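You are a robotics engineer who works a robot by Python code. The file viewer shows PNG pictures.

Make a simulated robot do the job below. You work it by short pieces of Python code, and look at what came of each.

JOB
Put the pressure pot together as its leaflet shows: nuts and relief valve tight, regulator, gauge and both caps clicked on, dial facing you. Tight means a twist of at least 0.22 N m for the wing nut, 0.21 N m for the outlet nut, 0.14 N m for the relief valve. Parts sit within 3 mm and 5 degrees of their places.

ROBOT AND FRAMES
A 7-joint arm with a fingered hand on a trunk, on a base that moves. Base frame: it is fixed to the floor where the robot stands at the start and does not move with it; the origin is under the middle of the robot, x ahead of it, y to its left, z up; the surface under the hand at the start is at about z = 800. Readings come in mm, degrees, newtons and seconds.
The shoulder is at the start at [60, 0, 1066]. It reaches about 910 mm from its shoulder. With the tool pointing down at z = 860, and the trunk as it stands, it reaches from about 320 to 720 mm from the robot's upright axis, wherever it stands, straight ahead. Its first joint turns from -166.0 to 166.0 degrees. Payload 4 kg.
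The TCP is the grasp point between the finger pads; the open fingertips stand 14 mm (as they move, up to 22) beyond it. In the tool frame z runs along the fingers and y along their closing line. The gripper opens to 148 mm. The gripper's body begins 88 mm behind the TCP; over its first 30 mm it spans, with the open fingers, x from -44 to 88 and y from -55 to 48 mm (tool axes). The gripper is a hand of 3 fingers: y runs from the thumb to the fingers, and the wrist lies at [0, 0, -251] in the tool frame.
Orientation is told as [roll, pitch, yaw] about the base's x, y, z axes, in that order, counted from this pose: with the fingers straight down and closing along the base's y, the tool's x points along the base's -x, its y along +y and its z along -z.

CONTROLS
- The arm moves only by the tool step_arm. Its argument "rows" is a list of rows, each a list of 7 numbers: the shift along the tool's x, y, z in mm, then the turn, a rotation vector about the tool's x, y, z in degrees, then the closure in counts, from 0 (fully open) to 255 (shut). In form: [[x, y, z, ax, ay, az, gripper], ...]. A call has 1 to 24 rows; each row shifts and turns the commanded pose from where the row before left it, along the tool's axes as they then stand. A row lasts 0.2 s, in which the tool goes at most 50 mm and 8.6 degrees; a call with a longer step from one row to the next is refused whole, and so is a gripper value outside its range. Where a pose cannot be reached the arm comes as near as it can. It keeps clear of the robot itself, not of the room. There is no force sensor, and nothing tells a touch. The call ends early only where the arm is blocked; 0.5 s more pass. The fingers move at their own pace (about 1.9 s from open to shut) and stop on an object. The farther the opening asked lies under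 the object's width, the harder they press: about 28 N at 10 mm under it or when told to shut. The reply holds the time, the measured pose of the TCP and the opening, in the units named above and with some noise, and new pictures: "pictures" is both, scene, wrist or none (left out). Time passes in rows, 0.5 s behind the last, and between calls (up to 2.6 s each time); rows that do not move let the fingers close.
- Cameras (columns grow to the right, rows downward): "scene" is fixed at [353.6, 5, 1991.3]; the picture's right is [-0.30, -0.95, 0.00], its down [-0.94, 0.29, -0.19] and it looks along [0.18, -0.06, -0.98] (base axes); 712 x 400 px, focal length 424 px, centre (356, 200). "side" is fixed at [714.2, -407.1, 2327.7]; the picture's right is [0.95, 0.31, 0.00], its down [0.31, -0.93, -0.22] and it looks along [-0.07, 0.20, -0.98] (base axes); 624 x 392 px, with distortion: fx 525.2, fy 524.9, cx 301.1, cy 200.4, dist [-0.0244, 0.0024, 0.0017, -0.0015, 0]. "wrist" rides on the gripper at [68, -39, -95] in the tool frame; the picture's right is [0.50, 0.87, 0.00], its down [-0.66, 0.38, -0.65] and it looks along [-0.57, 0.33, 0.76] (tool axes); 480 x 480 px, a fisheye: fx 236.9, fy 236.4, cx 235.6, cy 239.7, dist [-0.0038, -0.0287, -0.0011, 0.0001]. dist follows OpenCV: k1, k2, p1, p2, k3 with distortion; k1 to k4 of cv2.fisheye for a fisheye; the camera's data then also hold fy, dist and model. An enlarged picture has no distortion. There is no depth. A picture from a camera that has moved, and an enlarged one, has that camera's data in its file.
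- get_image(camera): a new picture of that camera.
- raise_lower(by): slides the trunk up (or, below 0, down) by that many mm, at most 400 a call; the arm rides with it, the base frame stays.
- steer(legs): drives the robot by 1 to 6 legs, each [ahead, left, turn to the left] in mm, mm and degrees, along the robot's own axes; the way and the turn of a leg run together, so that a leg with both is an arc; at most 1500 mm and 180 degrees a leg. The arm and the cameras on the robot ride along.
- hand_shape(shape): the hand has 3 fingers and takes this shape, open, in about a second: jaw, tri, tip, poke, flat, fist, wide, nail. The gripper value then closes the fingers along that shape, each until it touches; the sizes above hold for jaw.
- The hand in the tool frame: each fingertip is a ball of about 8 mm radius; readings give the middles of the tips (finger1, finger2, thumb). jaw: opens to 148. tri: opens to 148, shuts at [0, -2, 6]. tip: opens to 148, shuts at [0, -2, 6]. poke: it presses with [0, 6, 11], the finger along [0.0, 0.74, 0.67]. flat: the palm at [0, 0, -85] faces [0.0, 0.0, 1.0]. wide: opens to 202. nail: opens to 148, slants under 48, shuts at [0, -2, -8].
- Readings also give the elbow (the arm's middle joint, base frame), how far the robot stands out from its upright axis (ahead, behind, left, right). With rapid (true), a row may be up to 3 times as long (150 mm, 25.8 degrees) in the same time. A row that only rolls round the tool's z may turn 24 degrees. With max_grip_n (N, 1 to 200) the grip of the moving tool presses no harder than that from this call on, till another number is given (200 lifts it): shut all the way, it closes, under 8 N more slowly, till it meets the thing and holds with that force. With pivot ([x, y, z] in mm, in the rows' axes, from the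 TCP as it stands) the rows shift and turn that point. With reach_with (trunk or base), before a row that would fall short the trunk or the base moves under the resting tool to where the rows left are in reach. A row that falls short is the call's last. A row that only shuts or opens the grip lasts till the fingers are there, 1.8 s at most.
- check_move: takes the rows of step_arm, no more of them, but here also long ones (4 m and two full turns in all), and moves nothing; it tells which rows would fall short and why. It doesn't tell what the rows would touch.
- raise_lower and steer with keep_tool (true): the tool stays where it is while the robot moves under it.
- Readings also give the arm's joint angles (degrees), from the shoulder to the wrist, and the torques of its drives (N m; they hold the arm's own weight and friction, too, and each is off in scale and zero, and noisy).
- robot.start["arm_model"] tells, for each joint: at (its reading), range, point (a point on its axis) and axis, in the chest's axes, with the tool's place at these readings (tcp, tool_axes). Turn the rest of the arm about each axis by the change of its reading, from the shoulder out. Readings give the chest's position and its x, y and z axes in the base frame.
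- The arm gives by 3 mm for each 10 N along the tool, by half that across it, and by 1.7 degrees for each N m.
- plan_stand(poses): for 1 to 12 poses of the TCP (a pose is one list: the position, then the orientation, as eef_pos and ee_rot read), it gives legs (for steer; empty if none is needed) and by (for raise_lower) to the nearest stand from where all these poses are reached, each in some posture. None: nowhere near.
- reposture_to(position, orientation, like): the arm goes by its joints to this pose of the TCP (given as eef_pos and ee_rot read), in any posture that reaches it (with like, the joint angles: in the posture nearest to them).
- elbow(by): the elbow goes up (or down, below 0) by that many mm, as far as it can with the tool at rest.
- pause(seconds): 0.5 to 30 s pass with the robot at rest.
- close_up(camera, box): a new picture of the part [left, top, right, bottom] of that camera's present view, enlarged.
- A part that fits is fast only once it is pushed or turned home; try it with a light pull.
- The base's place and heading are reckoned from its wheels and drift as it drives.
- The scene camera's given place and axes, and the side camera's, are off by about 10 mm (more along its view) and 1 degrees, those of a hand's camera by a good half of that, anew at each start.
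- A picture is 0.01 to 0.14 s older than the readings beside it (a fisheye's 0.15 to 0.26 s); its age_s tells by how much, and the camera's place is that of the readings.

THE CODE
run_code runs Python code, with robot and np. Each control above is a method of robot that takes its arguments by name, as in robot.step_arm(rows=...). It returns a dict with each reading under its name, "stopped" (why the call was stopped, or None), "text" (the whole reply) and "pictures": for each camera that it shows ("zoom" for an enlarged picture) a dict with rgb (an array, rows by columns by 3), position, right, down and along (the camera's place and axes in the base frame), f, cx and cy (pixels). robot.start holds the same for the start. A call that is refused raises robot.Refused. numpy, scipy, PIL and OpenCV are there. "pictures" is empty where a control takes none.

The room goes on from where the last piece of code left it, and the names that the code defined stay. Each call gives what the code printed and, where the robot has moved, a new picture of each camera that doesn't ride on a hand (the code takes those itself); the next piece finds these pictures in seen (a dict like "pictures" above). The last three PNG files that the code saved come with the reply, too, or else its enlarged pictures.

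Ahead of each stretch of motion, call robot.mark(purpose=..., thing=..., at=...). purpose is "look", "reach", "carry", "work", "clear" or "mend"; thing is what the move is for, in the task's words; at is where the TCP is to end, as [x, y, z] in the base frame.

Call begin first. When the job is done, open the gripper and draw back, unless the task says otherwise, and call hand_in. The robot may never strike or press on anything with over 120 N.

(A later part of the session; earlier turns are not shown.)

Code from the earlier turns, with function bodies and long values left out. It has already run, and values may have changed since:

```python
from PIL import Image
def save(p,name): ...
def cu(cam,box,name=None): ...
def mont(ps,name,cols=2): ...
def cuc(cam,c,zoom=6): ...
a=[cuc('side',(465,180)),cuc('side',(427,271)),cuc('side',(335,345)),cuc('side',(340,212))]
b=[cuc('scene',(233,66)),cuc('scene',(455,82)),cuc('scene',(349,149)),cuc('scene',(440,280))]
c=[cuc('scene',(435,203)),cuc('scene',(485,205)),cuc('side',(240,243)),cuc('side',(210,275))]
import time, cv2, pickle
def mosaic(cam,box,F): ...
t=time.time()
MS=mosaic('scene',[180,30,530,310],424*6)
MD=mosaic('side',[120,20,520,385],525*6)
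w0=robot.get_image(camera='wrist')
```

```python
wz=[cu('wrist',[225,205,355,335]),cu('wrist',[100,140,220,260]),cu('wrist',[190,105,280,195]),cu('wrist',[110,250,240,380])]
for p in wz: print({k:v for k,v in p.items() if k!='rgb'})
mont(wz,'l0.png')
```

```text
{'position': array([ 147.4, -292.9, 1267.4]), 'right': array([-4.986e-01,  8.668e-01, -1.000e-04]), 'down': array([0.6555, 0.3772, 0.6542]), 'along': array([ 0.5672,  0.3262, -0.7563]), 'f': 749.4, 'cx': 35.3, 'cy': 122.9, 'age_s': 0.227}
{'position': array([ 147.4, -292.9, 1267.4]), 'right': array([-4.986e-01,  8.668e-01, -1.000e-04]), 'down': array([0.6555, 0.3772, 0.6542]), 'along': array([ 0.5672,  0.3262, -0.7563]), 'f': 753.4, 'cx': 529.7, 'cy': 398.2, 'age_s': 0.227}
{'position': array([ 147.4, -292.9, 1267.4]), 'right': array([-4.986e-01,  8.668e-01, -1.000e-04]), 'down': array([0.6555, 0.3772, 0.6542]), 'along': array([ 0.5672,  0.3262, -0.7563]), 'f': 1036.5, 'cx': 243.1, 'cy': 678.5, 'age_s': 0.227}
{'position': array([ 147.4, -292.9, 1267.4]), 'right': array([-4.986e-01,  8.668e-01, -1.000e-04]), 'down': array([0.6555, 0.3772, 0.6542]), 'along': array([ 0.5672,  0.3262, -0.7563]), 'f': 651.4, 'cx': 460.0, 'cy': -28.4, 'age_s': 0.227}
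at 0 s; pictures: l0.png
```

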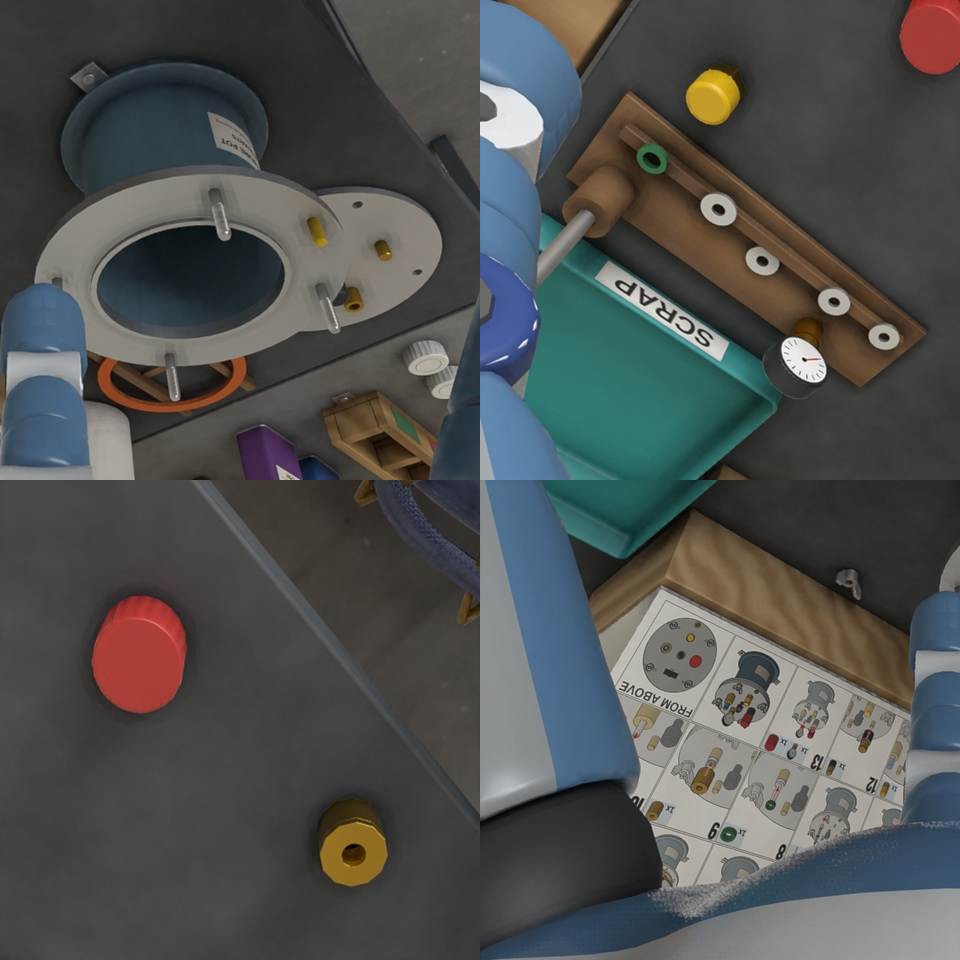

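```python
from scipy.spatial.transform import Rotation as Rot
from scipy.optimize import least_squares
from scipy.ndimage import map_coordinates, gaussian_filter
np.set_printoptions(precision=2,suppress=True,linewidth=160)
def camR(p):
    R=np.array([p['right'],p['down'],p['along']],float).T
    u,s,vt=np.linalg.svd(R); return u@vt
def ray(p,uv):
    d=np.array([(uv[0]-p['cx'])/p['f'],(uv[1]-p['cy'])/p['f'],1.0]); d=camR(p)@d
    return np.array(p['position'],float),d/np.linalg.norm(d)
def tri(rays):
    A=np.zeros((3,3));b=np.zeros(3)
    for o,d in rays:
        M=np.eye(3)-np.outer(d,d);A+=M;b+=M@o
    X=np.linalg.solve(A,b)
    return X,[float(np.linalg.norm(np.cross(X-o,d))) for o,d in rays]
def onz(p,uv,z):
    o,d=ray(p,uv); return o+d*(z-o[2])/d[2]
def proj(p,X):
    X=np.atleast_2d(X); c=(X-np.array(p['position']))@camR(p)
    return np.stack([p['f']*c[:,0]/c[:,2]+p['cx'],p['f']*c[:,1]/c[:,2]+p['cy']],1)
def fitell(img,c,r,dr=None,n=72,arc=None,it=2,ret=False):
    im=gaussian_filter(img.astype(float),(0.7,0.7,0))
    dr=dr or max(3,0.3*r)
    th=np.linspace(0,2*np.pi,n,endpoint=False) if arc is None else np.radians(np.linspace(arc[0],arc[1],n))
    rr=np.full(n,float(r)); c=np.array(c,float)
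    for k in range(it):
        s=np.arange(-dr,dr+0.01,0.25)
        R=rr[:,None]+s[None]
        X=c[0]+R*np.cos(th)[:,None];Y=c[1]+R*np.sin(th)[:,None]
        P=np.stack([map_coordinates(im[...,j],[Y,X],order=1) for j in range(3)],-1)
        G=np.linalg.norm(np.gradient(P,axis=1),axis=2); G=gaussian_filter(G,(0,2))
        i=G.argmax(1); pts=np.stack([X[np.arange(n),i],Y[np.arange(n),i]],1)
        def res(q):
            d=pts-q[:2]; a=np.arctan2(d[:,1],d[:,0])
            return np.linalg.norm(d,axis=1)-(q[2]+q[3]*np.cos(2*a)+q[4]*np.sin(2*a))
        q=least_squares(res,[c[0],c[1],r,0,0],loss='cauchy',f_scale=0.4).x
        c=q[:2]; rr=q[2]+q[3]*np.cos(2*th)+q[4]*np.sin(2*th); dr=max(2,dr*0.6)
    return (c,q[2]+np.hypot(q[3],q[4]),float(np.median(abs(res(q))))) 
k=2428/2016
P0={'h1':((321,1175),10,(1113,343),9),'h2':((601,1179),10,(986,503),9),'h3':((302,1460),10,(943,225),9),'h4':((588,1464),10,(815,382),9),'hk':((466,1111),11,(1091,451),10),
'w1':((1418,1086),24,(658,1040),23),'w2':((1515,1080),24,(614,1105),23),'w3':((1625,1050),24,(580,1197),23),'w4':((1724,1082),24,(508,1240),23),'gr':((1828,1080),12,(456,1308),11),
'on':((1433,1513),12,(390,841),11),'n1':((1016,714),9,(1105,968),9),'n2':((318,210),9,(1813,760),9),'n3':((1647,370),9,(1038,1595),9),
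'reg':((1671,224),27,(1122,1673),30),'tube':((1971,898),7,(454,1347),7),'flange':((960,1246),264,(741,610),233),'bore':((959,1243),159,(741,605),140),'lid':((454,1322),235,(965,365),204),'gask':((371,854),173,(1307,500),163),'liner':((215,402),138,(1641,530),133)}
OBS={}
for n,(a,ra,b,rb) in P0.items():
    ca,ra2,ea=fitell(MS['rgb'],a,ra,dr=(4 if ra<50 else 9),it=3); cb,rb2,eb=fitell(MD['rgb'],np.array(b)*k,rb,dr=(4 if ra<50 else 11),it=3)
    OBS[n]=(ca,cb)
    X,e=tri([ray(MS,ca),ray(MD,cb)])
    da=(X-MS['position'])@MS['along']; db=(X-MD['position'])@MD['along']
    print(n,ca,cb,round(ea,2),round(eb,2),X,np.round(e,1),'dia',round(2*ra2*da/MS['f'],1),round(2*rb2*db/MD['f'],1))
r=robot.get_image(camera='wrist'); print(r.keys())
```

```text
h1 [ 321.64 1175.62] [1340.78  413.33] 0.03 0.01 [612.43 292.7  800.9 ] [5.5 5.5] dia 9.7 9.6
h2 [ 601.25 1178.94] [1187.62  605.78] 0.02 0.01 [570.24 165.41 806.93] [4.5 4.5] dia 9.5 9.5
h3 [ 302.09 1460.26] [1135.68  271.01] 0.02 0.01 [486.36 332.25 807.12] [6.1 6.1] dia 9.8 9.5
h4 [ 587.58 1464.21] [981.29 459.94] 0.01 0.0 [444.85 205.48 812.54] [5. 5.] dia 9.6 9.4
hk [ 465.11 1111.5 ] [1314.17  543.29] 0.02 0.01 [621.21 219.36 802.98] [4.9 4.9] dia 10.8 10.6
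w1 [1418.08 1086.4 ] [ 792.3  1251.77] 0.02 0.03 [ 494.16 -213.52  824.91] [1.4 1.4] dia 22.9 23.1
w2 [1515.11 1080.21] [ 739.41 1330.56] 0.02 0.02 [ 483.19 -257.55  825.91] [1.1 1.1] dia 23.1 23.2
w3 [1625.34 1050.36] [ 698.14 1441.66] 0.02 0.01 [ 481.74 -313.3   819.2 ] [0.8 0.8] dia 23.1 23.2
w4 [1724.79 1081.8 ] [ 611.66 1494.04] 0.06 0.01 [ 452.88 -349.94  828.58] [0.5 0.5] dia 23.2 23.4
gr [1828.42 1079.47] [ 549.17 1576.31] 0.04 0.02 [ 439.14 -395.28  831.9 ] [0.1 0.1] dia 10.8 11.0
on [1433.18 1513.55] [ 469.57 1012.68] 0.02 0.02 [ 308.61 -154.34  843.43] [1.8 1.8] dia 10.8 10.9
n1 [1016.23  712.51] [1330.55 1166.2 ] 0.02 0.01 [728.36 -89.11 809.47] [2.1 2.1] dia 8.6 8.5
n2 [318.12 209.42] [2183.8   913.33] 0.02 0.01 [1099.17  173.49  790.57] [3.2 3.2] dia 8.8 9.0
n3 [1646.77  370.01] [1249.8  1920.94] 0.02 0.01 [ 801.25 -441.28  815.49] [0.6 0.6] dia 8.7 8.8
reg [1670.8   224.25] [1351.24 2014.12] 0.04 0.07 [ 855.17 -464.58  852.2 ] [1. 1.] dia 28.1 29.1
tube [1972.04  897.56] [ 543.57 1621.52] 0.03 0.02 [ 477.   -414.27 1010.8 ] [0.7 0.7] dia 6.0 6.0
flange [ 959.   1246.92] [891.97 733.8 ] 0.21 0.21 [473.53  12.44 944.47] [3. 3.] dia 219.5 220.9
bore [ 958.33 1242.83] [891.57 729.14] 0.04 0.07 [474.17  12.07 952.8 ] [2.8 2.8] dia 130.9 131.9
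lid [ 453.35 1322.34] [1161.29  439.46] 0.03 0.14 [527.7  251.09 798.06] [5.3 5.3] dia 224.5 221.1
gask [370.7  854.83] [1573.04  601.61] 0.24 0.06 [757.14 231.8  799.72] [4.9 4.9] dia 172.8 172.7
liner [213.54 402.61] [1976.51  637.75] 0.27 0.22 [940.29 223.74 921.75] [3.6 3.6] dia 130.5 131.8
dict_keys(['stopped', 'text', 'taken', 'pictures'])
at 0 s; pictures: none, as the robot has not moved
```

```python
cu('side',[0,0,300,240],'l0.png')
cu('scene',[270,270,500,400],'l1.png')
wz=[cu('wrist',[220,10,400,190]),cu('wrist',[300,60,470,260]),cu('wrist',[130,30,300,200]),cu('wrist',[290,170,460,340])]
mont(wz,'l2.png')
for uv in [(80,1630),(1970,1607),(165,127),(1853,100)]: print(onz(MS,uv,810))
```

```text
[438.33 440.68 810.  ]
[ 194.46 -378.72  810.  ]
[1152.11  231.48  810.  ]
[ 911.68 -593.43  810.  ]
at 0 s; pictures: l0.png, l1.png, l2.png
```

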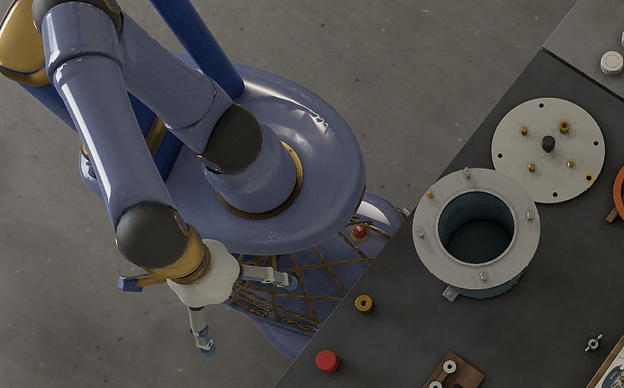

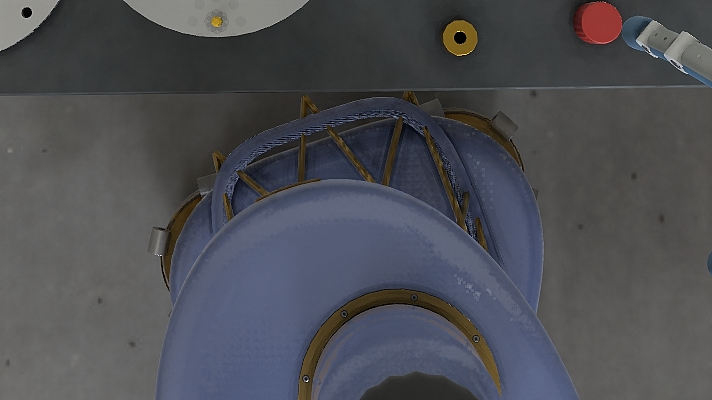

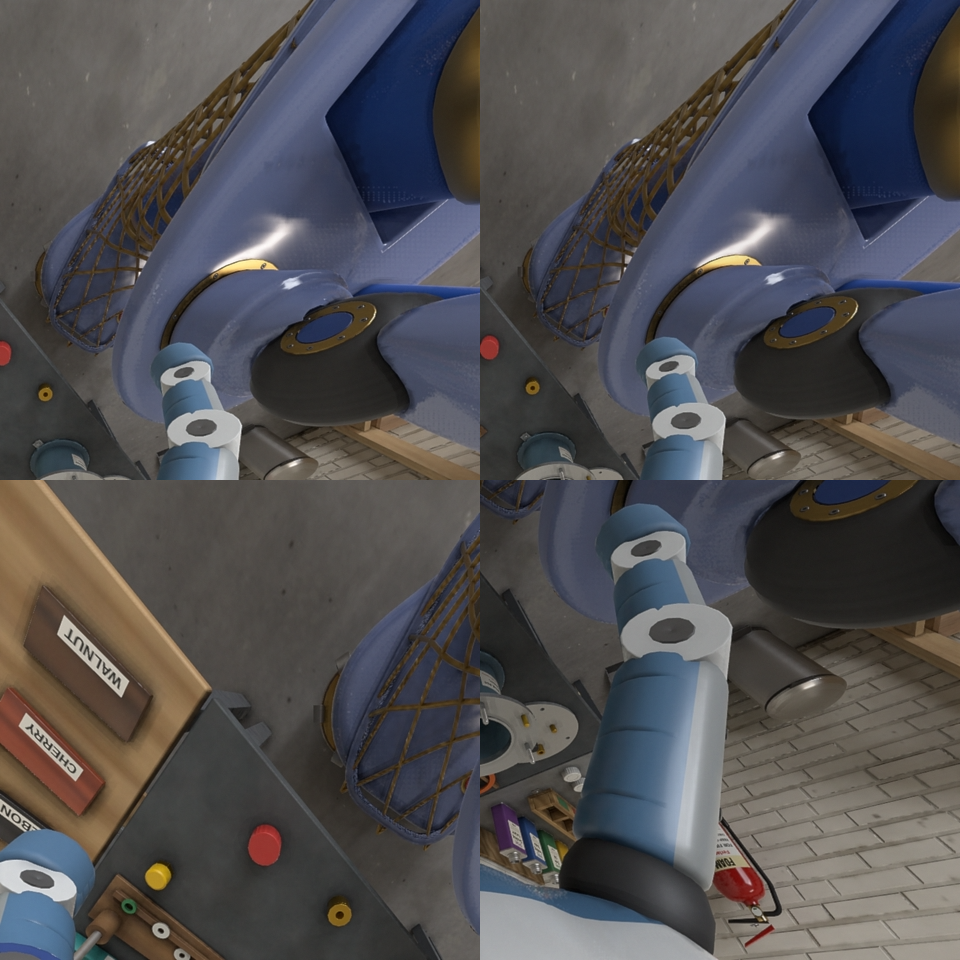

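```python
S0=robot.start['pictures']['scene']; D0=robot.start['pictures']['side']
for a,b in [((238,17),(1801,664)),((426,13),(1302,1404))]:
    print(tri([ray(S0,a),ray(MD,np.array(b)*k)]))
for a,b in [((496,560),(1423,659)),((1409,545),(1003,1260)),((488,590),(1409,647)),((1417,572),(977,1256))]:
    print(tri([ray(MS,a),ray(MD,np.array(b)*k)]))
print('n4',onz(MD,np.array((1538,1261))*k,805),'blue',onz(MD,np.array((1718,829))*k,810))
for pose in ([940,224,920,0,0,0],[1099,173,812,0,0,0],[990,-210,812,0,0,0],[855,-465,840,0,0,0]):
    try:
        r=robot.plan_stand(poses=[pose]); print(pose,r['text'])
    except Exception as e: print(e)
```

```text
(array([ 995.66,   86.21, 1135.98]), [2.761260229350311, 2.7612602293506003])
(array([ 868.73, -318.51, 1149.09]), [1.0881151229594082, 1.0881151229594443])
(array([847.12, 125.31, 883.26]), [3.5104834619301353, 3.510483461930222])
(array([ 724.02, -277.93,  893.59]), [0.8287788668271422, 0.8287788668271197])
(array([838.39, 133.61, 873.19]), [3.4118024604476687, 3.411802460447764])
(array([ 710.84, -279.07,  889.85]), [0.49539276932221626, 0.4953927693223998])
n4 [1019.55 -172.7   805.  ] blue [1052.76  108.51  810.  ]
[940, 224, 920, 0, 0, 0] legs: [[375.0, 75.0, 0.0]]
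by: -200.0
[1099, 173, 812, 0, 0, 0] legs: None
by: None
[990, -210, 812, 0, 0, 0] legs: None
by: None
[855, -465, 840, 0, 0, 0] legs: None
by: None
at 0 s; pictures: scene, side
```

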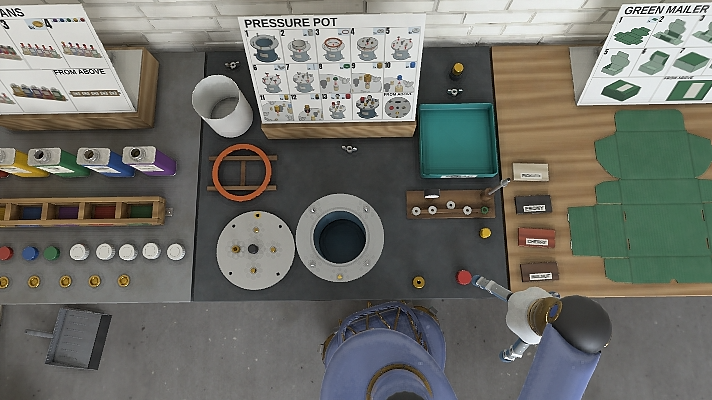

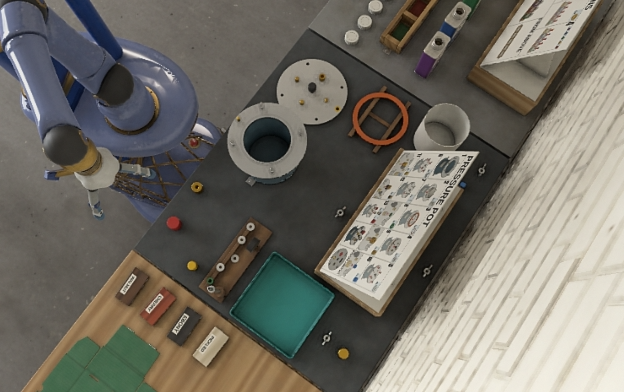

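```python
RS=mosaic('scene',[300,285,480,400],424*6)
RD=mosaic('side',[0,0,260,240],525*6)
save(RS,'rs.png'); save(RD,'rd.png')
print(RS['rgb'].shape,RD['rgb'].shape)
wz=[cu('wrist',[240,50,330,140]),cu('wrist',[270,20,360,110]),cu('wrist',[170,50,250,130]),cu('wrist',[290,160,380,250]),cu('wrist',[310,20,400,110]),cu('wrist',[330,60,420,150])]
mont(wz,'l2.png',3)
```

```text
(690, 1080, 3) (1459, 1587, 3)
at 0 s; pictures: rs.png, rd.png, l2.png
```

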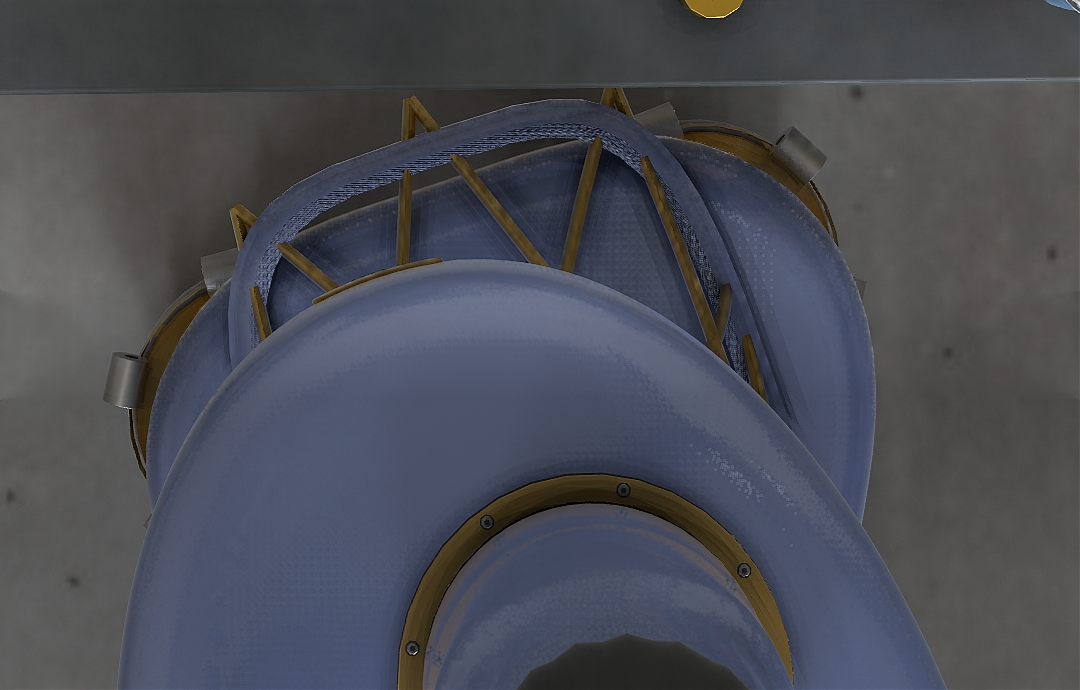

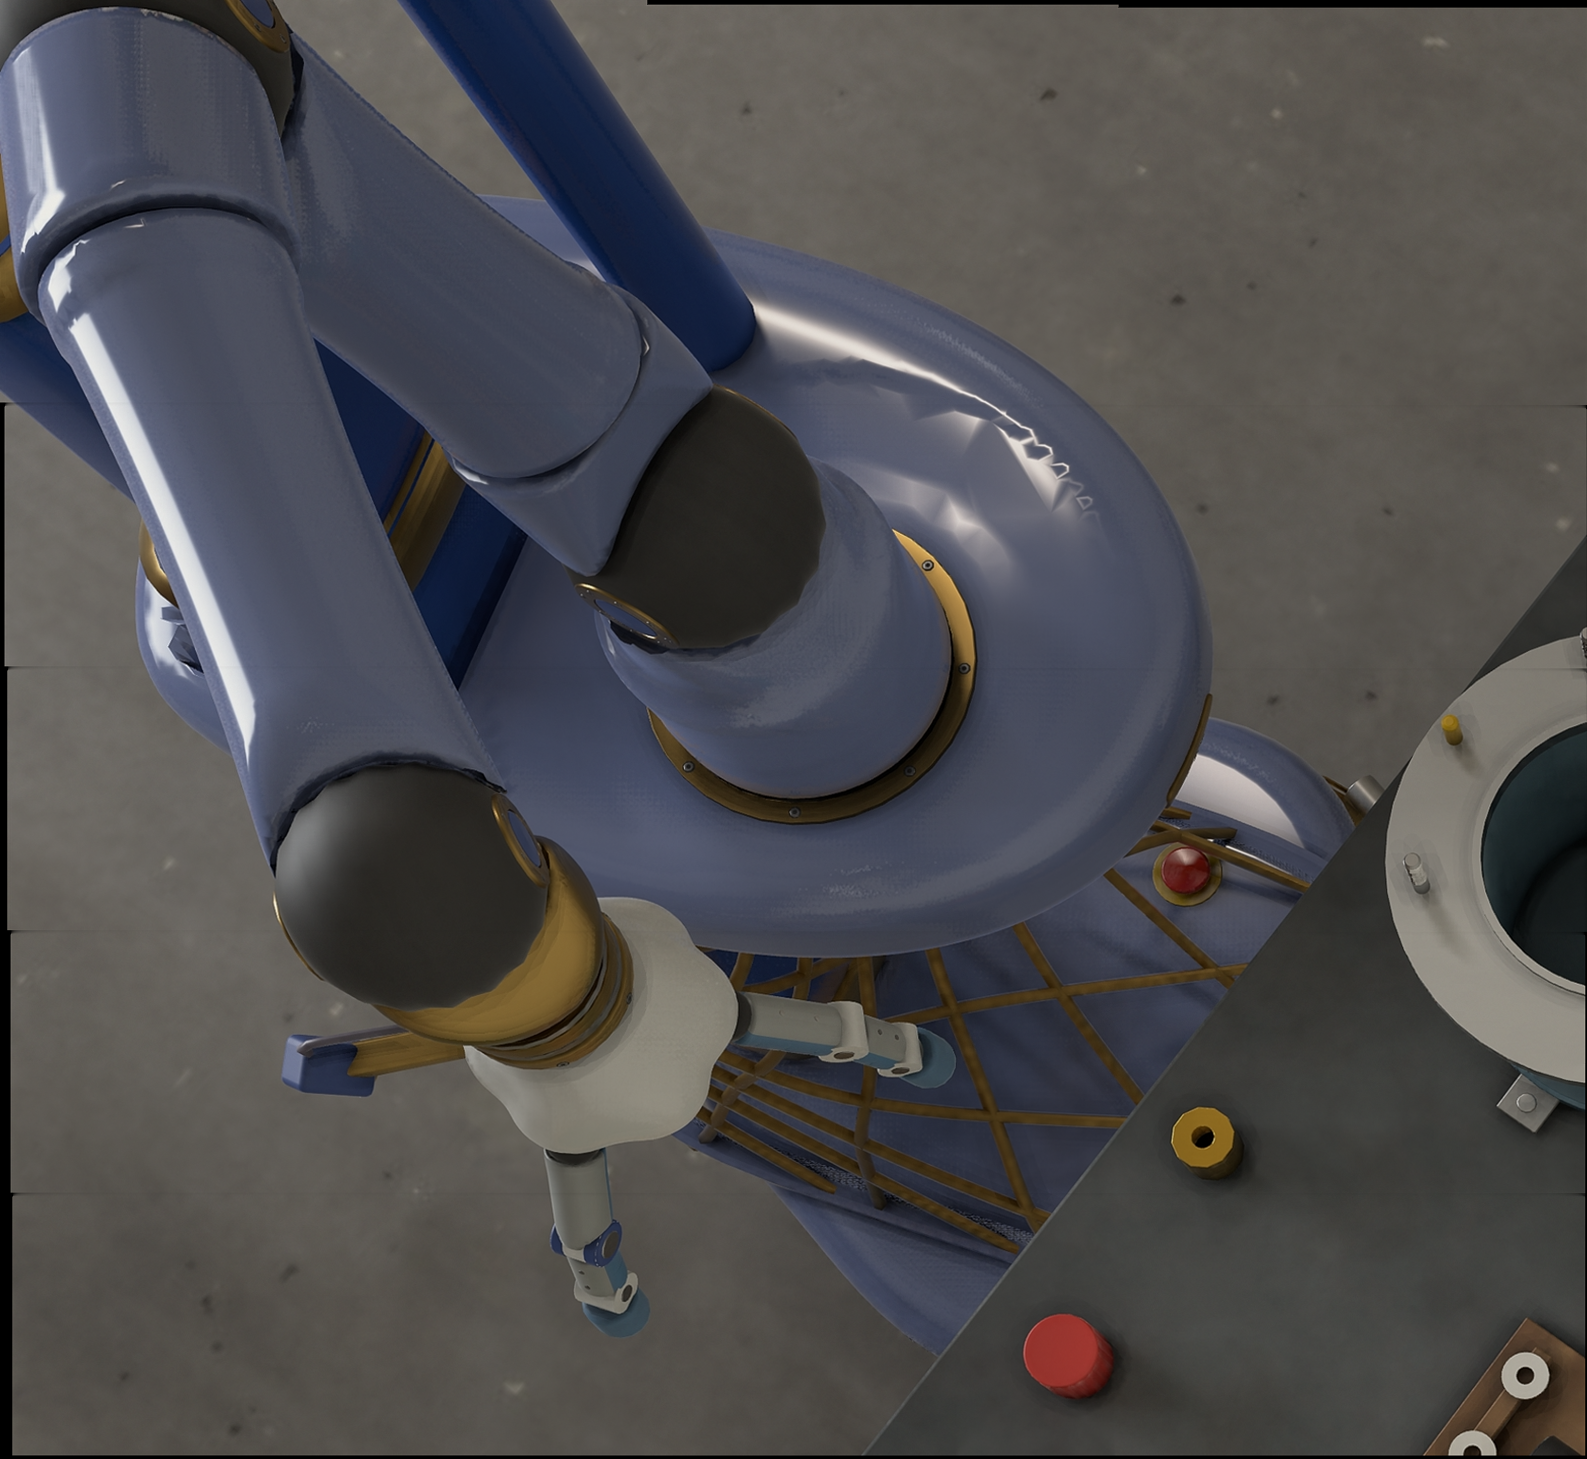

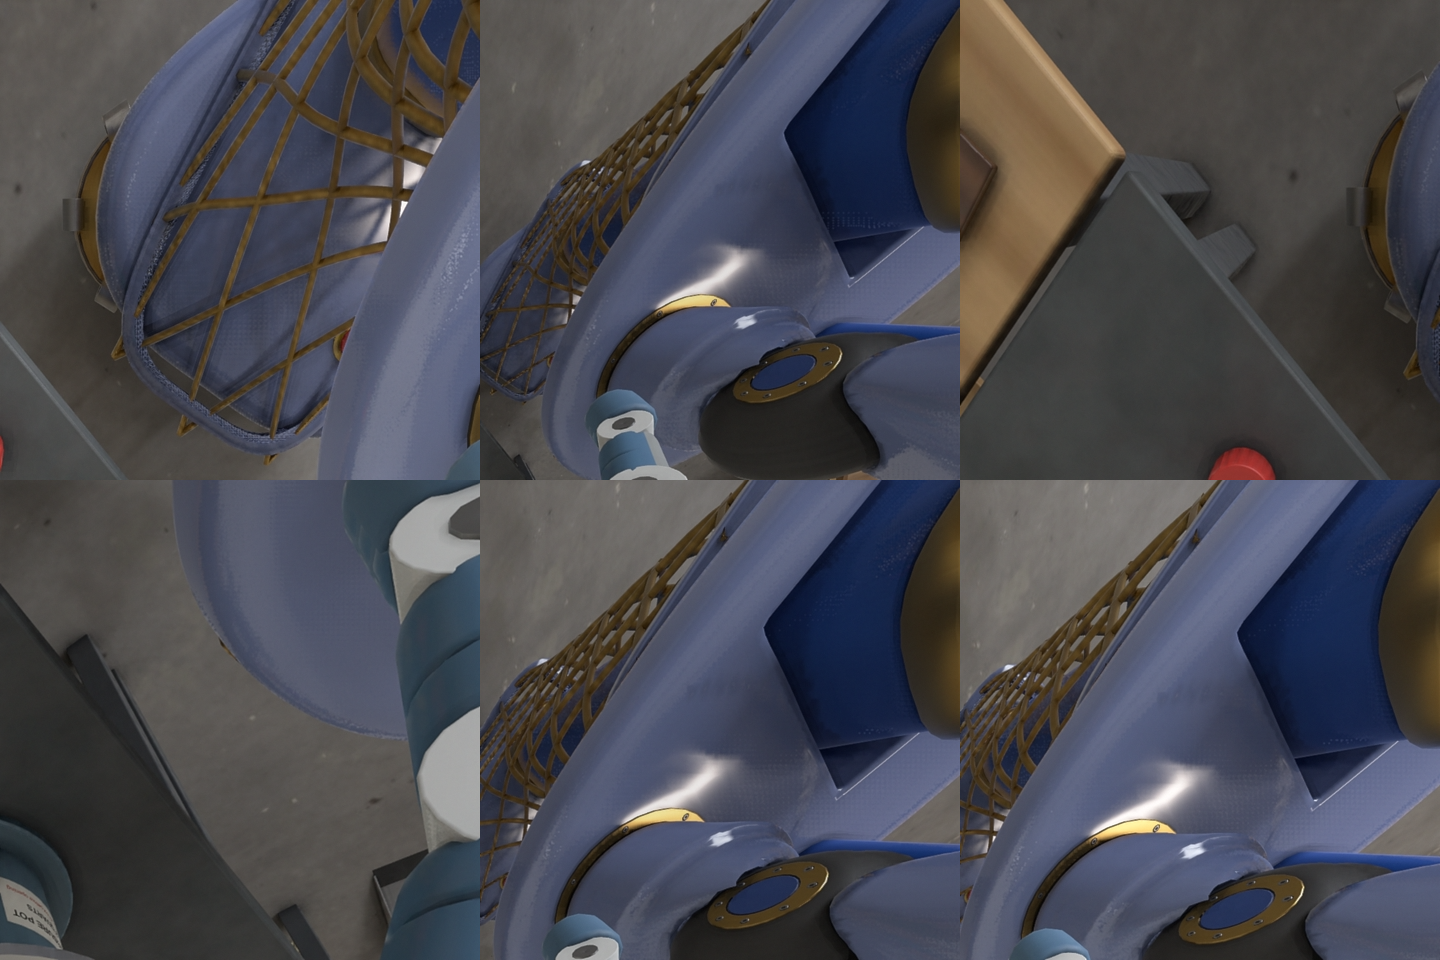

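```python
print('base')
for uv in [(105,380),(130,440),(215,255),(825,165),(660,110),(875,380),(410,97),(612,88),(235,207),(570,100),(150,500)]:
    print(uv,[onz(RS,uv,z)[:2] for z in (50,150,250)])
print('platform')
for uv in [(450,259),(380,272),(250,350),(150,530),(120,680),(700,335),(860,520),(940,680)]:
    print(uv,onz(RS,uv,880))
for uv in [(1212,660),(1180,790),(880,957),(700,945),(1000,325),(700,225),(490,197),(140,630),(225,750)]:
    print('D',uv,onz(RD,uv,880))
print('screws',tri([ray(RS,(623,490)),ray(RD,(909,771))]),tri([ray(RS,(486,522)),ray(RD,(964,668))]),tri([ray(RS,(744,570)),ray(RD,(794,812))]),tri([ray(RS,(412,649)),ray(RD,(928,565))]))
print('mast slot',onz(RD,(460,685),900),onz(RD,(525,535),900), 'pole',onz(RD,(715,335),900))
print('feet')
for i,uv in [(2,(240,185)),(2,(240,215)),(2,(280,225)),(2,(295,255)),(3,(88,155)),(3,(65,175)),(3,(295,425)),(3,(275,437))]:
    print(i,uv,onz(wz[i],uv,0),onz(wz[i],uv,30))
```

```text
base
(105, 380) [array([138.19, 247.98]), array([149.29, 235.47]), array([160.39, 222.95])]
(130, 440) [array([ 93.02, 242.28]), array([106.45, 230.06]), array([119.87, 217.84])]
(215, 255) [array([198.27, 146.36]), array([206.27, 139.08]), array([214.27, 131.79])]
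(825, 165) [array([ 125.85, -302.64]), array([ 137.58, -286.8 ]), array([ 149.31, -270.95])]
(660, 110) [array([ 199.49, -198.83]), array([ 207.43, -188.33]), array([ 215.37, -177.83])]
(875, 380) [array([ -27.98, -287.07]), array([  -8.32, -272.03]), array([  11.33, -256.98])]
(410, 97) [array([263.47, -24.48]), array([268.11, -22.96]), array([272.76, -21.45])]
(612, 88) [array([ 225.14, -169.85]), array([ 231.76, -160.84]), array([ 238.38, -151.83])]
(235, 207) [array([226.5 , 122.49]), array([233.04, 116.44]), array([239.59, 110.38])]
(570, 100) [array([ 226.16, -137.31]), array([ 232.72, -129.98]), array([ 239.29, -122.65])]
(150, 500) [array([ 49.31, 240.08]), array([ 64.99, 227.97]), array([ 80.66, 215.86])]
platform
(450, 259) [233.84  -7.92 880.  ]
(380, 272) [237.56  21.75 880.  ]
(250, 350) [223.8   82.95 880.  ]
(150, 530) [168.2  142.88 880.  ]
(120, 680) [116.5  170.89 880.  ]
(700, 335) [173.76 -98.38 880.  ]
(860, 520) [  85.1  -137.81  880.  ]
(940, 680) [  17.35 -148.36  880.  ]
D (1212, 660) [239.47  66.94 880.  ]
D (1180, 790) [248.5   -0.86 880.  ]
D (880, 957) [ 142.02 -125.05  880.  ]
D (700, 945) [  57.77 -146.57  880.  ]
D (1000, 325) [ 75.02 201.33 880.  ]
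D (700, 225) [-89.35 205.19 880.  ]
D (490, 197) [-196.45  186.25  880.  ]
D (140, 630) [-265.67  -83.46  880.  ]
D (225, 750) [-200.   -127.43  880.  ]
screws (array([135.65, -45.04, 922.5 ]), [2.0285445442574104, 2.0285445442573944]) (array([140.77,  10.95, 922.54]), [2.5200245338928893, 2.5200245338928826]) (array([ 93.41, -81.28, 925.1 ]), [1.5882493645199505, 1.5882493645199451]) (array([105.65,  53.33, 925.15]), [3.029268261283053, 3.029268261283065])
mast slot [-93.66 -65.39 900.  ] [-94.89  16.11 900.  ] pole [-48.03 143.65 900.  ]
feet
2 (240, 185) [ 212.63 -421.89    0.  ] [ 211.09 -418.84   30.  ]
2 (240, 215) [ 238.07 -410.42    0.  ] [ 235.93 -407.64   30.  ]
2 (280, 225) [ 222.07 -363.56    0.  ] [ 220.3  -361.89   30.  ]
2 (295, 255) [ 238.92 -334.23    0.  ] [ 236.75 -333.26   30.  ]
3 (88, 155) [456.22 397.33   0.  ] [448.91 380.99  30.  ]
3 (65, 175) [496.72 389.65   0.  ] [488.45 373.49  30.  ]
3 (295, 425) [ 666.09 1075.52    0.  ] [ 653.81 1043.13   30.  ]
3 (275, 437) [ 704.34 1067.65    0.  ] [ 691.16 1035.45   30.  ]
at 0 s; pictures: none, as the robot has not moved
```

```python
def fish_proj(c):  # camera coords -> fisheye px
    c=np.atleast_2d(c); r=np.hypot(c[:,0],c[:,1]); th=np.arctan2(r,c[:,2])
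    d=[-0.0038,-0.0287,-0.0011,0.0001]
    td=th*(1+d[0]*th**2+d[1]*th**4+d[2]*th**6+d[3]*th**8)
    return np.stack([235.6+236.9*td*c[:,0]/np.maximum(r,1e-9),239.7+236.4*td*c[:,1]/np.maximum(r,1e-9)],1)
def wcu(X,wp,half=40):
    uv=fish_proj((np.array(X)-wp['position'])@camR(wp))[0]
    x=min(max(uv[0],half),480-half);y=min(max(uv[1],half),480-half)
    return cu('wrist',[x-half,y-half,x+half,y+half])
W0=w0['pictures']['wrist']
A=[wcu([470,-330,820],W0),wcu([490,-230,820],W0),wcu([308,-154,835],W0),wcu([440,60,900],W0),wcu([470,0,940],W0,55),wcu([728,-89,810],W0)]
mont(A,'l0.png',3)
for p in A: print(p['f'],p['cx'],p['cy'],p['position'],p['along'])
```

```text
1134.2 697.2 473.4 [ 147.4 -292.9 1267.4] [ 0.57  0.33 -0.76]
1310.9 529.9 352.4 [ 147.4 -292.9 1267.4] [ 0.57  0.33 -0.76]
1265.6 120.7 599.6 [ 147.4 -292.9 1267.4] [ 0.57  0.33 -0.76]
1230.4 -133.5 37.7 [ 147.4 -292.9 1267.4] [ 0.57  0.33 -0.76]
906.9 59.1 31.4 [ 147.4 -292.9 1267.4] [ 0.57  0.33 -0.76]
1284.9 449.1 -50.7 [ 147.4 -292.9 1267.4] [ 0.57  0.33 -0.76]
at 0 s; pictures: l0.png
```

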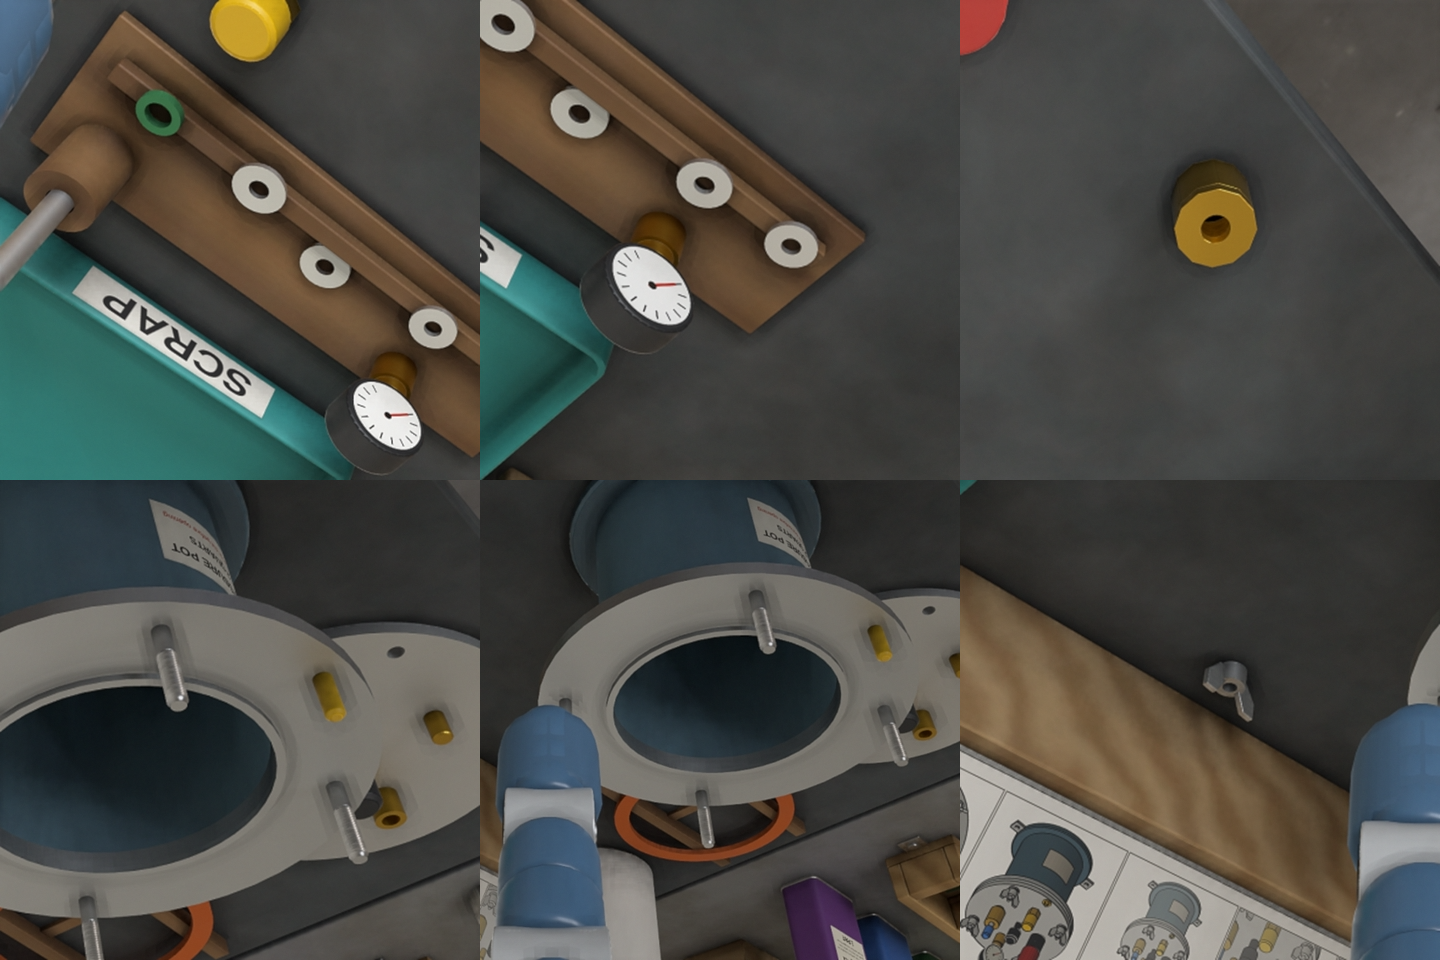

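```python
CAL={'scene':np.zeros(6),'side':np.zeros(6),'wrist':np.zeros(6)}
def kind(p):
    if 'kind' in p: return p['kind']
    if np.allclose(p['position'],MS['position'],atol=1): return 'scene'
    if np.allclose(p['position'],MD['position'],atol=1): return 'side'
    return 'wrist'
def cpose(p,cal=None):
    d=(cal or CAL)[kind(p)]; R=camR(p)
    return np.array(p['position'],float)+R@d[:3], R@Rot.from_rotvec(np.radians(d[3:])).as_matrix()
def ray(p,uv):
    o,R=cpose(p); d=R@np.array([(uv[0]-p['cx'])/p['f'],(uv[1]-p['cy'])/p['f'],1.0]); return o,d/np.linalg.norm(d)
def proj(p,X):
    o,R=cpose(p); c=(np.atleast_2d(X)-o)@R
    if p.get('model')=='fisheye': return fish_proj(c)
    return np.stack([p['f']*c[:,0]/c[:,2]+p['cx'],p['f']*c[:,1]/c[:,2]+p['cy']],1)
def ortho(p,X0,half,res,e1=None,e2=None):
    e1=np.array([0,-1.,0]) if e1 is None else e1; e2=np.array([-1.,0,0]) if e2 is None else e2
    n=int(half/res); s=np.arange(-n,n+1)*res
    G=np.array(X0,float)+s[None,:,None]*e1+s[:,None,None]*e2
    uv=proj(p,G.reshape(-1,3)).reshape(2*n+1,2*n+1,2).astype(np.float32)
    im=cv2.remap(np.asarray(p['rgb']).astype(np.uint8),uv[...,0],uv[...,1],cv2.INTER_CUBIC)
    return im,(lambda c:np.array(X0,float)+(c[0]-n)*res*e1+(c[1]-n)*res*e2),n
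def circ(p,X0,r,dr=None,arc=None,res=None,it=3,dbg=None,n=90):
    # fit a level circle near X0 ; arc in ortho picture degrees (0=right(-y), 90=down(-x))
    o,R=cpose(p); res=res or max(0.05,0.7*np.linalg.norm(np.array(X0)-o)/p['f']); dr=dr or max(1.5,0.2*r)
    im,back,m=ortho(p,X0,r+dr*2+4*res,res)
    f=gaussian_filter(im.astype(float),(0.7,0.7,0))
    th=np.linspace(0,2*np.pi,n,endpoint=False) if arc is None else np.radians(np.concatenate([np.linspace(a,b,max(8,int(n*(b-a)/360))) for a,b in np.atleast_2d(arc)]))
    q=np.array([m,m,r/res]); d=dr/res
    for _ in range(it):
        s=np.arange(-d,d+.01,.25); RR=q[2]+s[None]
        X=q[0]+RR*np.cos(th)[:,None];Y=q[1]+RR*np.sin(th)[:,None]
        P=np.stack([map_coordinates(f[...,j],[Y,X],order=1) for j in range(3)],-1)
        G=gaussian_filter(np.linalg.norm(np.gradient(P,axis=1),axis=2),(0,2)); i=G.argmax(1); a=np.arange(len(th))
        pts=np.stack([X[a,i],Y[a,i]],1); rs=lambda q:np.linalg.norm(pts-q[:2],axis=1)-q[2]
        q=least_squares(rs,q,loss='cauchy',f_scale=.4).x; d=max(2.5,d*.5)
    if dbg is not None:
        v=cv2.resize(im,(360,360),interpolation=cv2.INTER_CUBIC); sc=360/im.shape[0]
        for t in pts: cv2.circle(v,(int((t[0]+.5)*sc),int((t[1]+.5)*sc)),1,(255,0,0),-1)
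        dbg.append(v)
    return back(q[:2]),q[2]*res,float(np.median(abs(rs(q))))*res
BAO=[]  # (name, pose-dict, unit dir in cam coords, sigma rad)
def slim(p): return {'position':np.array(p['position'],float),'right':p['right'],'down':p['down'],'along':p['along'],'kind':kind(p)}
def addX(name,p,X,sig):
    o,R=cpose(p); d=R.T@(np.array(X)-o); BAO.append((name,slim(p),d/np.linalg.norm(d),sig))
def adduv(name,p,uv,sig):
    o,d=ray(p,uv); addX(name,p,o+d*500,sig)
RAD={'h1':4.8,'h2':4.8,'h3':4.8,'h4':4.8,'hk':5.3,'w1':11.6,'w2':11.6,'w3':11.6,'w4':11.6,'gr':5.4,'on':5.4,'n1':4.3,'n2':4.4,'n3':4.4,'tube':3,'bore':65.6}
PT={}
dbg=[]
for n,r_ in RAD.items():
    X,_=tri([ray(MS,OBS[n][0]),ray(MD,OBS[n][1])]); PT[n]=X
    for p,uv in ((MS,OBS[n][0]),(MD,OBS[n][1])):
        c,rr,e=circ(p,onz(p,uv,X[2]),r_,dr=1.2); addX(n,p,c,1e-4)
for n,i,uv,r_ in [('gr',0,(159,113),5.4),('w4',0,(259,188),4.5),('w3',0,(325,266),4.5),('w2',1,(224,184),4.5),('w1',1,(311,246),4.5),('on',2,(255,229),5.4),('h3',3,(396,171),4.8),('bore',4,(246,222),65.6),('n1',5,(268,206),4.3)]:
    c,rr,e=circ(A[i],onz(A[i],uv,PT[n][2]),r_,dr=1.3 if r_<10 else 3,dbg=dbg); print(n,c,PT[n],round(rr,2),round(e,2)); addX(n,A[i],c,5e-4)
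mont(dbg,'l0.png',3)
```

```text
gr [ 417.5  -385.77  831.9 ] [ 439.14 -395.28  831.9 ] 5.1 0.0
w4 [ 431.64 -342.32  828.58] [ 452.88 -349.94  828.58] 4.06 0.0
w3 [ 460.52 -307.    819.2 ] [ 481.74 -313.3   819.2 ] 4.05 0.0
w2 [ 462.73 -253.17  825.91] [ 483.19 -257.55  825.91] 4.07 0.0
w1 [ 474.07 -210.54  824.91] [ 494.16 -213.52  824.91] 4.09 0.0
on [ 291.33 -155.28  843.43] [ 308.61 -154.34  843.43] 5.16 0.06
h3 [432.57 204.34 807.12] [486.36 332.25 807.12] 4.6 0.02
bore [456.4   4.9 952.8] [474.17  12.07 952.8 ] 66.55 0.29
n1 [710.32 -87.37 809.47] [728.36 -89.11 809.47] 4.11 0.01
at 0 s; pictures: l0.png
```

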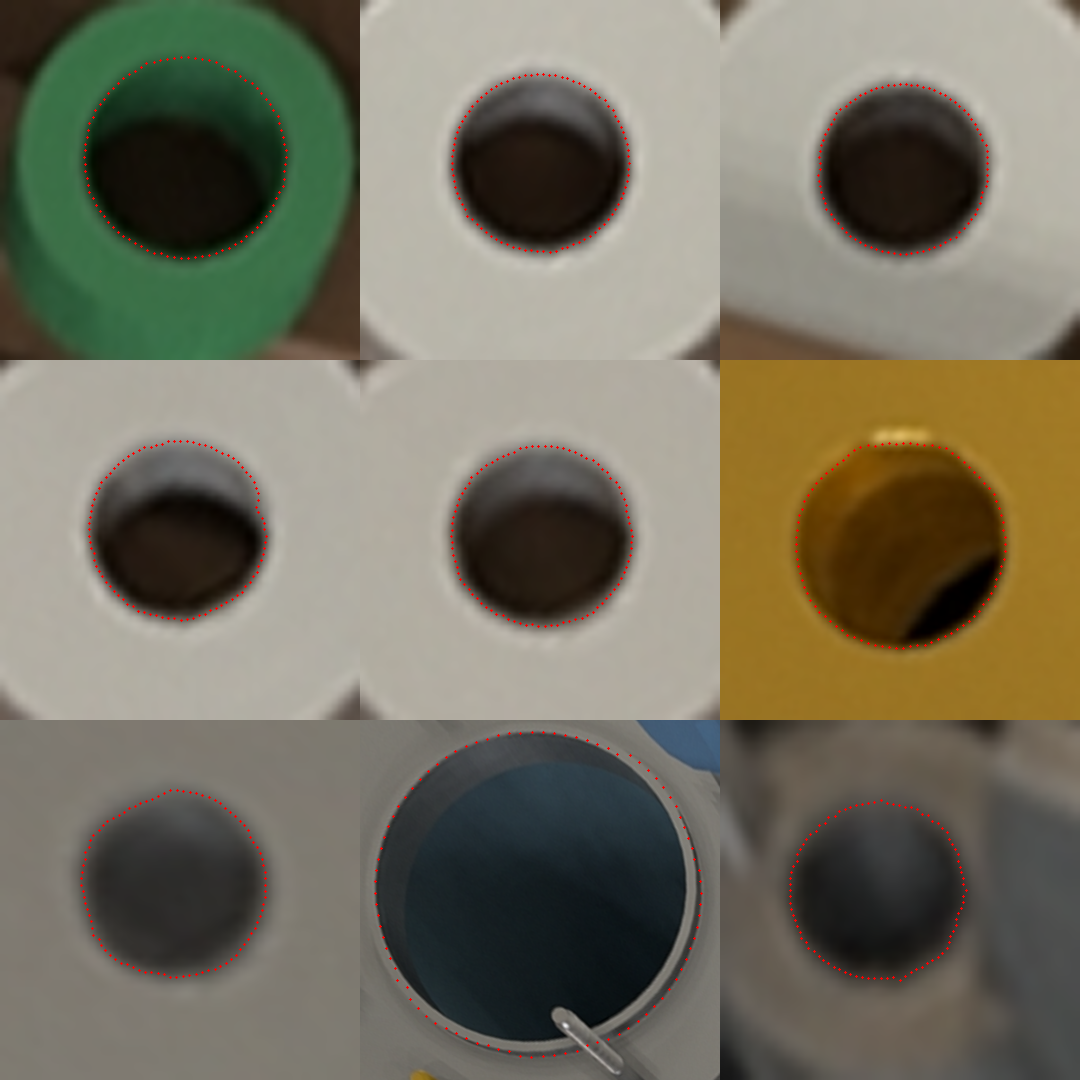

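```python
BAO=[o for o in BAO if not(o[0]=='bore' and o[1]['kind']=='wrist')]
BAO=[(('h4',)+o[1:]) if (o[0]=='h3' and o[1]['kind']=='wrist') else o for o in BAO]
SCR=[((623,490),(909,771)),((486,522),(964,668)),((744,570),(794,812)),((412,649),(928,565))]
for i,(a,b) in enumerate(SCR):
    ca,_,_=fitell(RS['rgb'],a,6,dr=2.5); cb,_,_=fitell(RD['rgb'],b,5.5,dr=2.5)
    adduv('scr%d'%i,RS,ca,3e-4); adduv('scr%d'%i,RD,cb,3e-4); PT['scr%d'%i]=tri([ray(RS,ca),ray(RD,cb)])[0]
LEVEL=[['h1','h2','h3','h4'],['w1','w2','w4'],['n1','n2','n3'],['scr0','scr1','scr2','scr3']]
def BA(extra=None,verbose=True):
    names=sorted({o[0] for o in BAO}); idx={n:i for i,n in enumerate(names)}
    x0=np.concatenate([CAL['scene'],CAL['side'],CAL['wrist']]+[PT[n] for n in names])
    pre=[(idx[n],p['kind'],p['position'],camR(p),d,s) for n,p,d,s in BAO]
    def res(x):
        cal={'scene':x[:6],'side':x[6:12],'wrist':x[12:18]}; P=x[18:].reshape(-1,3)
        dR={k_:Rot.from_rotvec(np.radians(v[3:])).as_matrix() for k_,v in cal.items()}
        out=[]
        for i,k_,o,R,d,s in pre:
            c=(R@dR[k_]).T@(P[i]-o-R@cal[k_][:3]); c/=np.linalg.norm(c); out.append((c-d)/s)
        out=[np.concatenate(out)]
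        for k_,m in (('scene',1),('side',1),('wrist',.55)): out.append(cal[k_]/(m*np.array([8,8,14,.8,.8,.8])))
        for g in LEVEL:
            z=np.array([P[idx[n],2] for n in g]); out.append((z-z.mean())/0.1)
        rr=np.array([np.hypot(*(P[idx['scr%d'%i],:2]-[60,0])) for i in range(4)]); out.append((rr-rr.mean())/0.3)
        if extra: out.append(extra({n:P[i] for n,i in idx.items()},cal))
        return np.concatenate(out)
    r=least_squares(res,x0,loss='soft_l1',f_scale=2,x_scale='jac')
    x=r.x; CAL.update(scene=x[:6],side=x[6:12],wrist=x[12:18])
    for n,i in idx.items(): PT[n]=x[18+3*i:21+3*i]
    sd=np.sqrt(np.diag(np.linalg.inv(r.jac.T@r.jac)))
    if verbose:
        print('cost',r.cost,'n',len(BAO)); print(CAL); print('sd',sd[:18])
        for n,i in idx.items(): print(n,PT[n],sd[18+3*i:21+3*i],[round(float(np.linalg.norm(r.fun[3*j:3*j+3])),1) for j,o in enumerate(BAO) if o[0]==n])
BA()
```

```text
cost 4.3921047755433 n 48
{'scene': array([ 4.79, -2.11, -2.9 , -0.3 , -0.71,  0.58]), 'side': array([ 1.75,  1.75,  9.35,  0.23, -0.06, -0.28]), 'wrist': array([-0.97,  1.01,  0.35, -0.37, -0.02, -0.06])}
sd [1.97 3.32 6.32 0.12 0.09 0.29 4.83 4.32 9.18 0.11 0.11 0.29 2.29 3.61 4.16 0.14 0.22 0.24]
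bore [473.45  19.79 944.53] [3.12 2.15 6.25] [0.1, 0.1]
gr [ 436.49 -389.89  809.96] [3.53 3.55 6.84] [0.3, 0.2, 0.3]
h1 [611.95 301.34 799.45] [4.52 3.68 7.03] [0.2, 0.3]
h2 [569.74 175.08 799.46] [4.02 2.97 7.03] [0.1, 0.2]
h3 [485.6  343.62 799.46] [3.75 3.42 7.04] [0.3, 0.4]
h4 [443.42 217.28 799.45] [3.2  2.59 7.03] [0.1, 0.3, 0.3]
hk [620.76 228.24 799.47] [4.46 3.39 7.02] [0.0, 0.0]
n1 [727.75 -81.19 802.99] [5.07 3.52 6.91] [0.1, 0.0, 0.4]
n2 [1092.65  177.29  802.99] [7.89 5.51 6.91] [0.1, 0.1]
n3 [ 800.76 -434.68  803.  ] [6.04 5.07 6.91] [0.2, 0.2]
on [ 304.05 -146.    819.21] [2.11 1.71 6.84] [0.3, 0.5, 0.1]
scr0 [126.16 -34.65 892.27] [0.85 0.57 6.63] [0.2, 0.4]
scr1 [131.32  22.84 892.27] [0.87 0.58 6.63] [0.3, 0.3]
scr2 [ 82.05 -71.52 892.27] [0.91 0.63 6.63] [0.5, 0.6]
scr3 [ 93.79  66.69 892.27] [0.97 0.61 6.63] [0.8, 1.2]
tube [ 475.22 -410.02  995.48] [3.72 3.72 5.99] [0.1, 0.1]
w1 [ 492.59 -205.94  807.85] [3.49 2.75 6.86] [0.2, 0.3, 0.3]
w2 [ 481.42 -250.39  807.85] [3.49 2.91 6.86] [0.3, 0.3, 0.2]
w3 [ 479.81 -306.7   799.85] [3.59 3.2  6.9 ] [0.1, 0.1, 0.1]
w4 [ 450.54 -343.92  807.85] [3.49 3.31 6.86] [0.2, 0.2, 0.0]
at 0 s; pictures: none, as the robot has not moved
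```

```python
def T3(a,b,s=k):
    X,e=tri([ray(MS,a),ray(MD,np.array(b)*s)]); return X,max(e)
for n,a,b in [('FL',(80,1630),(940,55)),('FR',(1972,1607),(79,1147)),('BL',(165,127),(1950,700)),('railbase1',(1360,966),(767,1069)),('railbase2',(1365,1129),(659,993)),('railbase3',(1892,1122),(401,1338))]:
    print(n,*T3(a,b))
def crop(p,c,h,s=4):
    im=np.asarray(p['rgb']); x,y=int(c[0]),int(c[1]); im=cv2.copyMakeBorder(im,h,h,h,h,cv2.BORDER_CONSTANT)[y:y+2*h,x:x+2*h]
    return cv2.resize(im,None,fx=s,fy=s,interpolation=cv2.INTER_CUBIC)
def gam(im,g=0.6): return (255*(np.asarray(im)/255.)**g).astype(np.uint8)
Image.fromarray(gam(MD['rgb'][700:1900,1400:2428])).save('l0.png')
WS=mosaic('scene',[180,0,530,70],424*6); save(WS,'l1.png')
```

```text
FL [443.19 467.15 780.78] 0.6797905946965355
FR [ 187.74 -372.22  785.5 ] 0.4327800819870631
BL [1163.1   240.91  800.39] 0.5542617691934257
railbase1 [ 557.78 -200.66  796.44] 0.010570167436251695
railbase2 [ 482.14 -177.64  794.83] 0.3009603001916834
railbase3 [ 409.46 -415.58  795.85] 0.34113909642884294
at 0 s; pictures: l0.png
```

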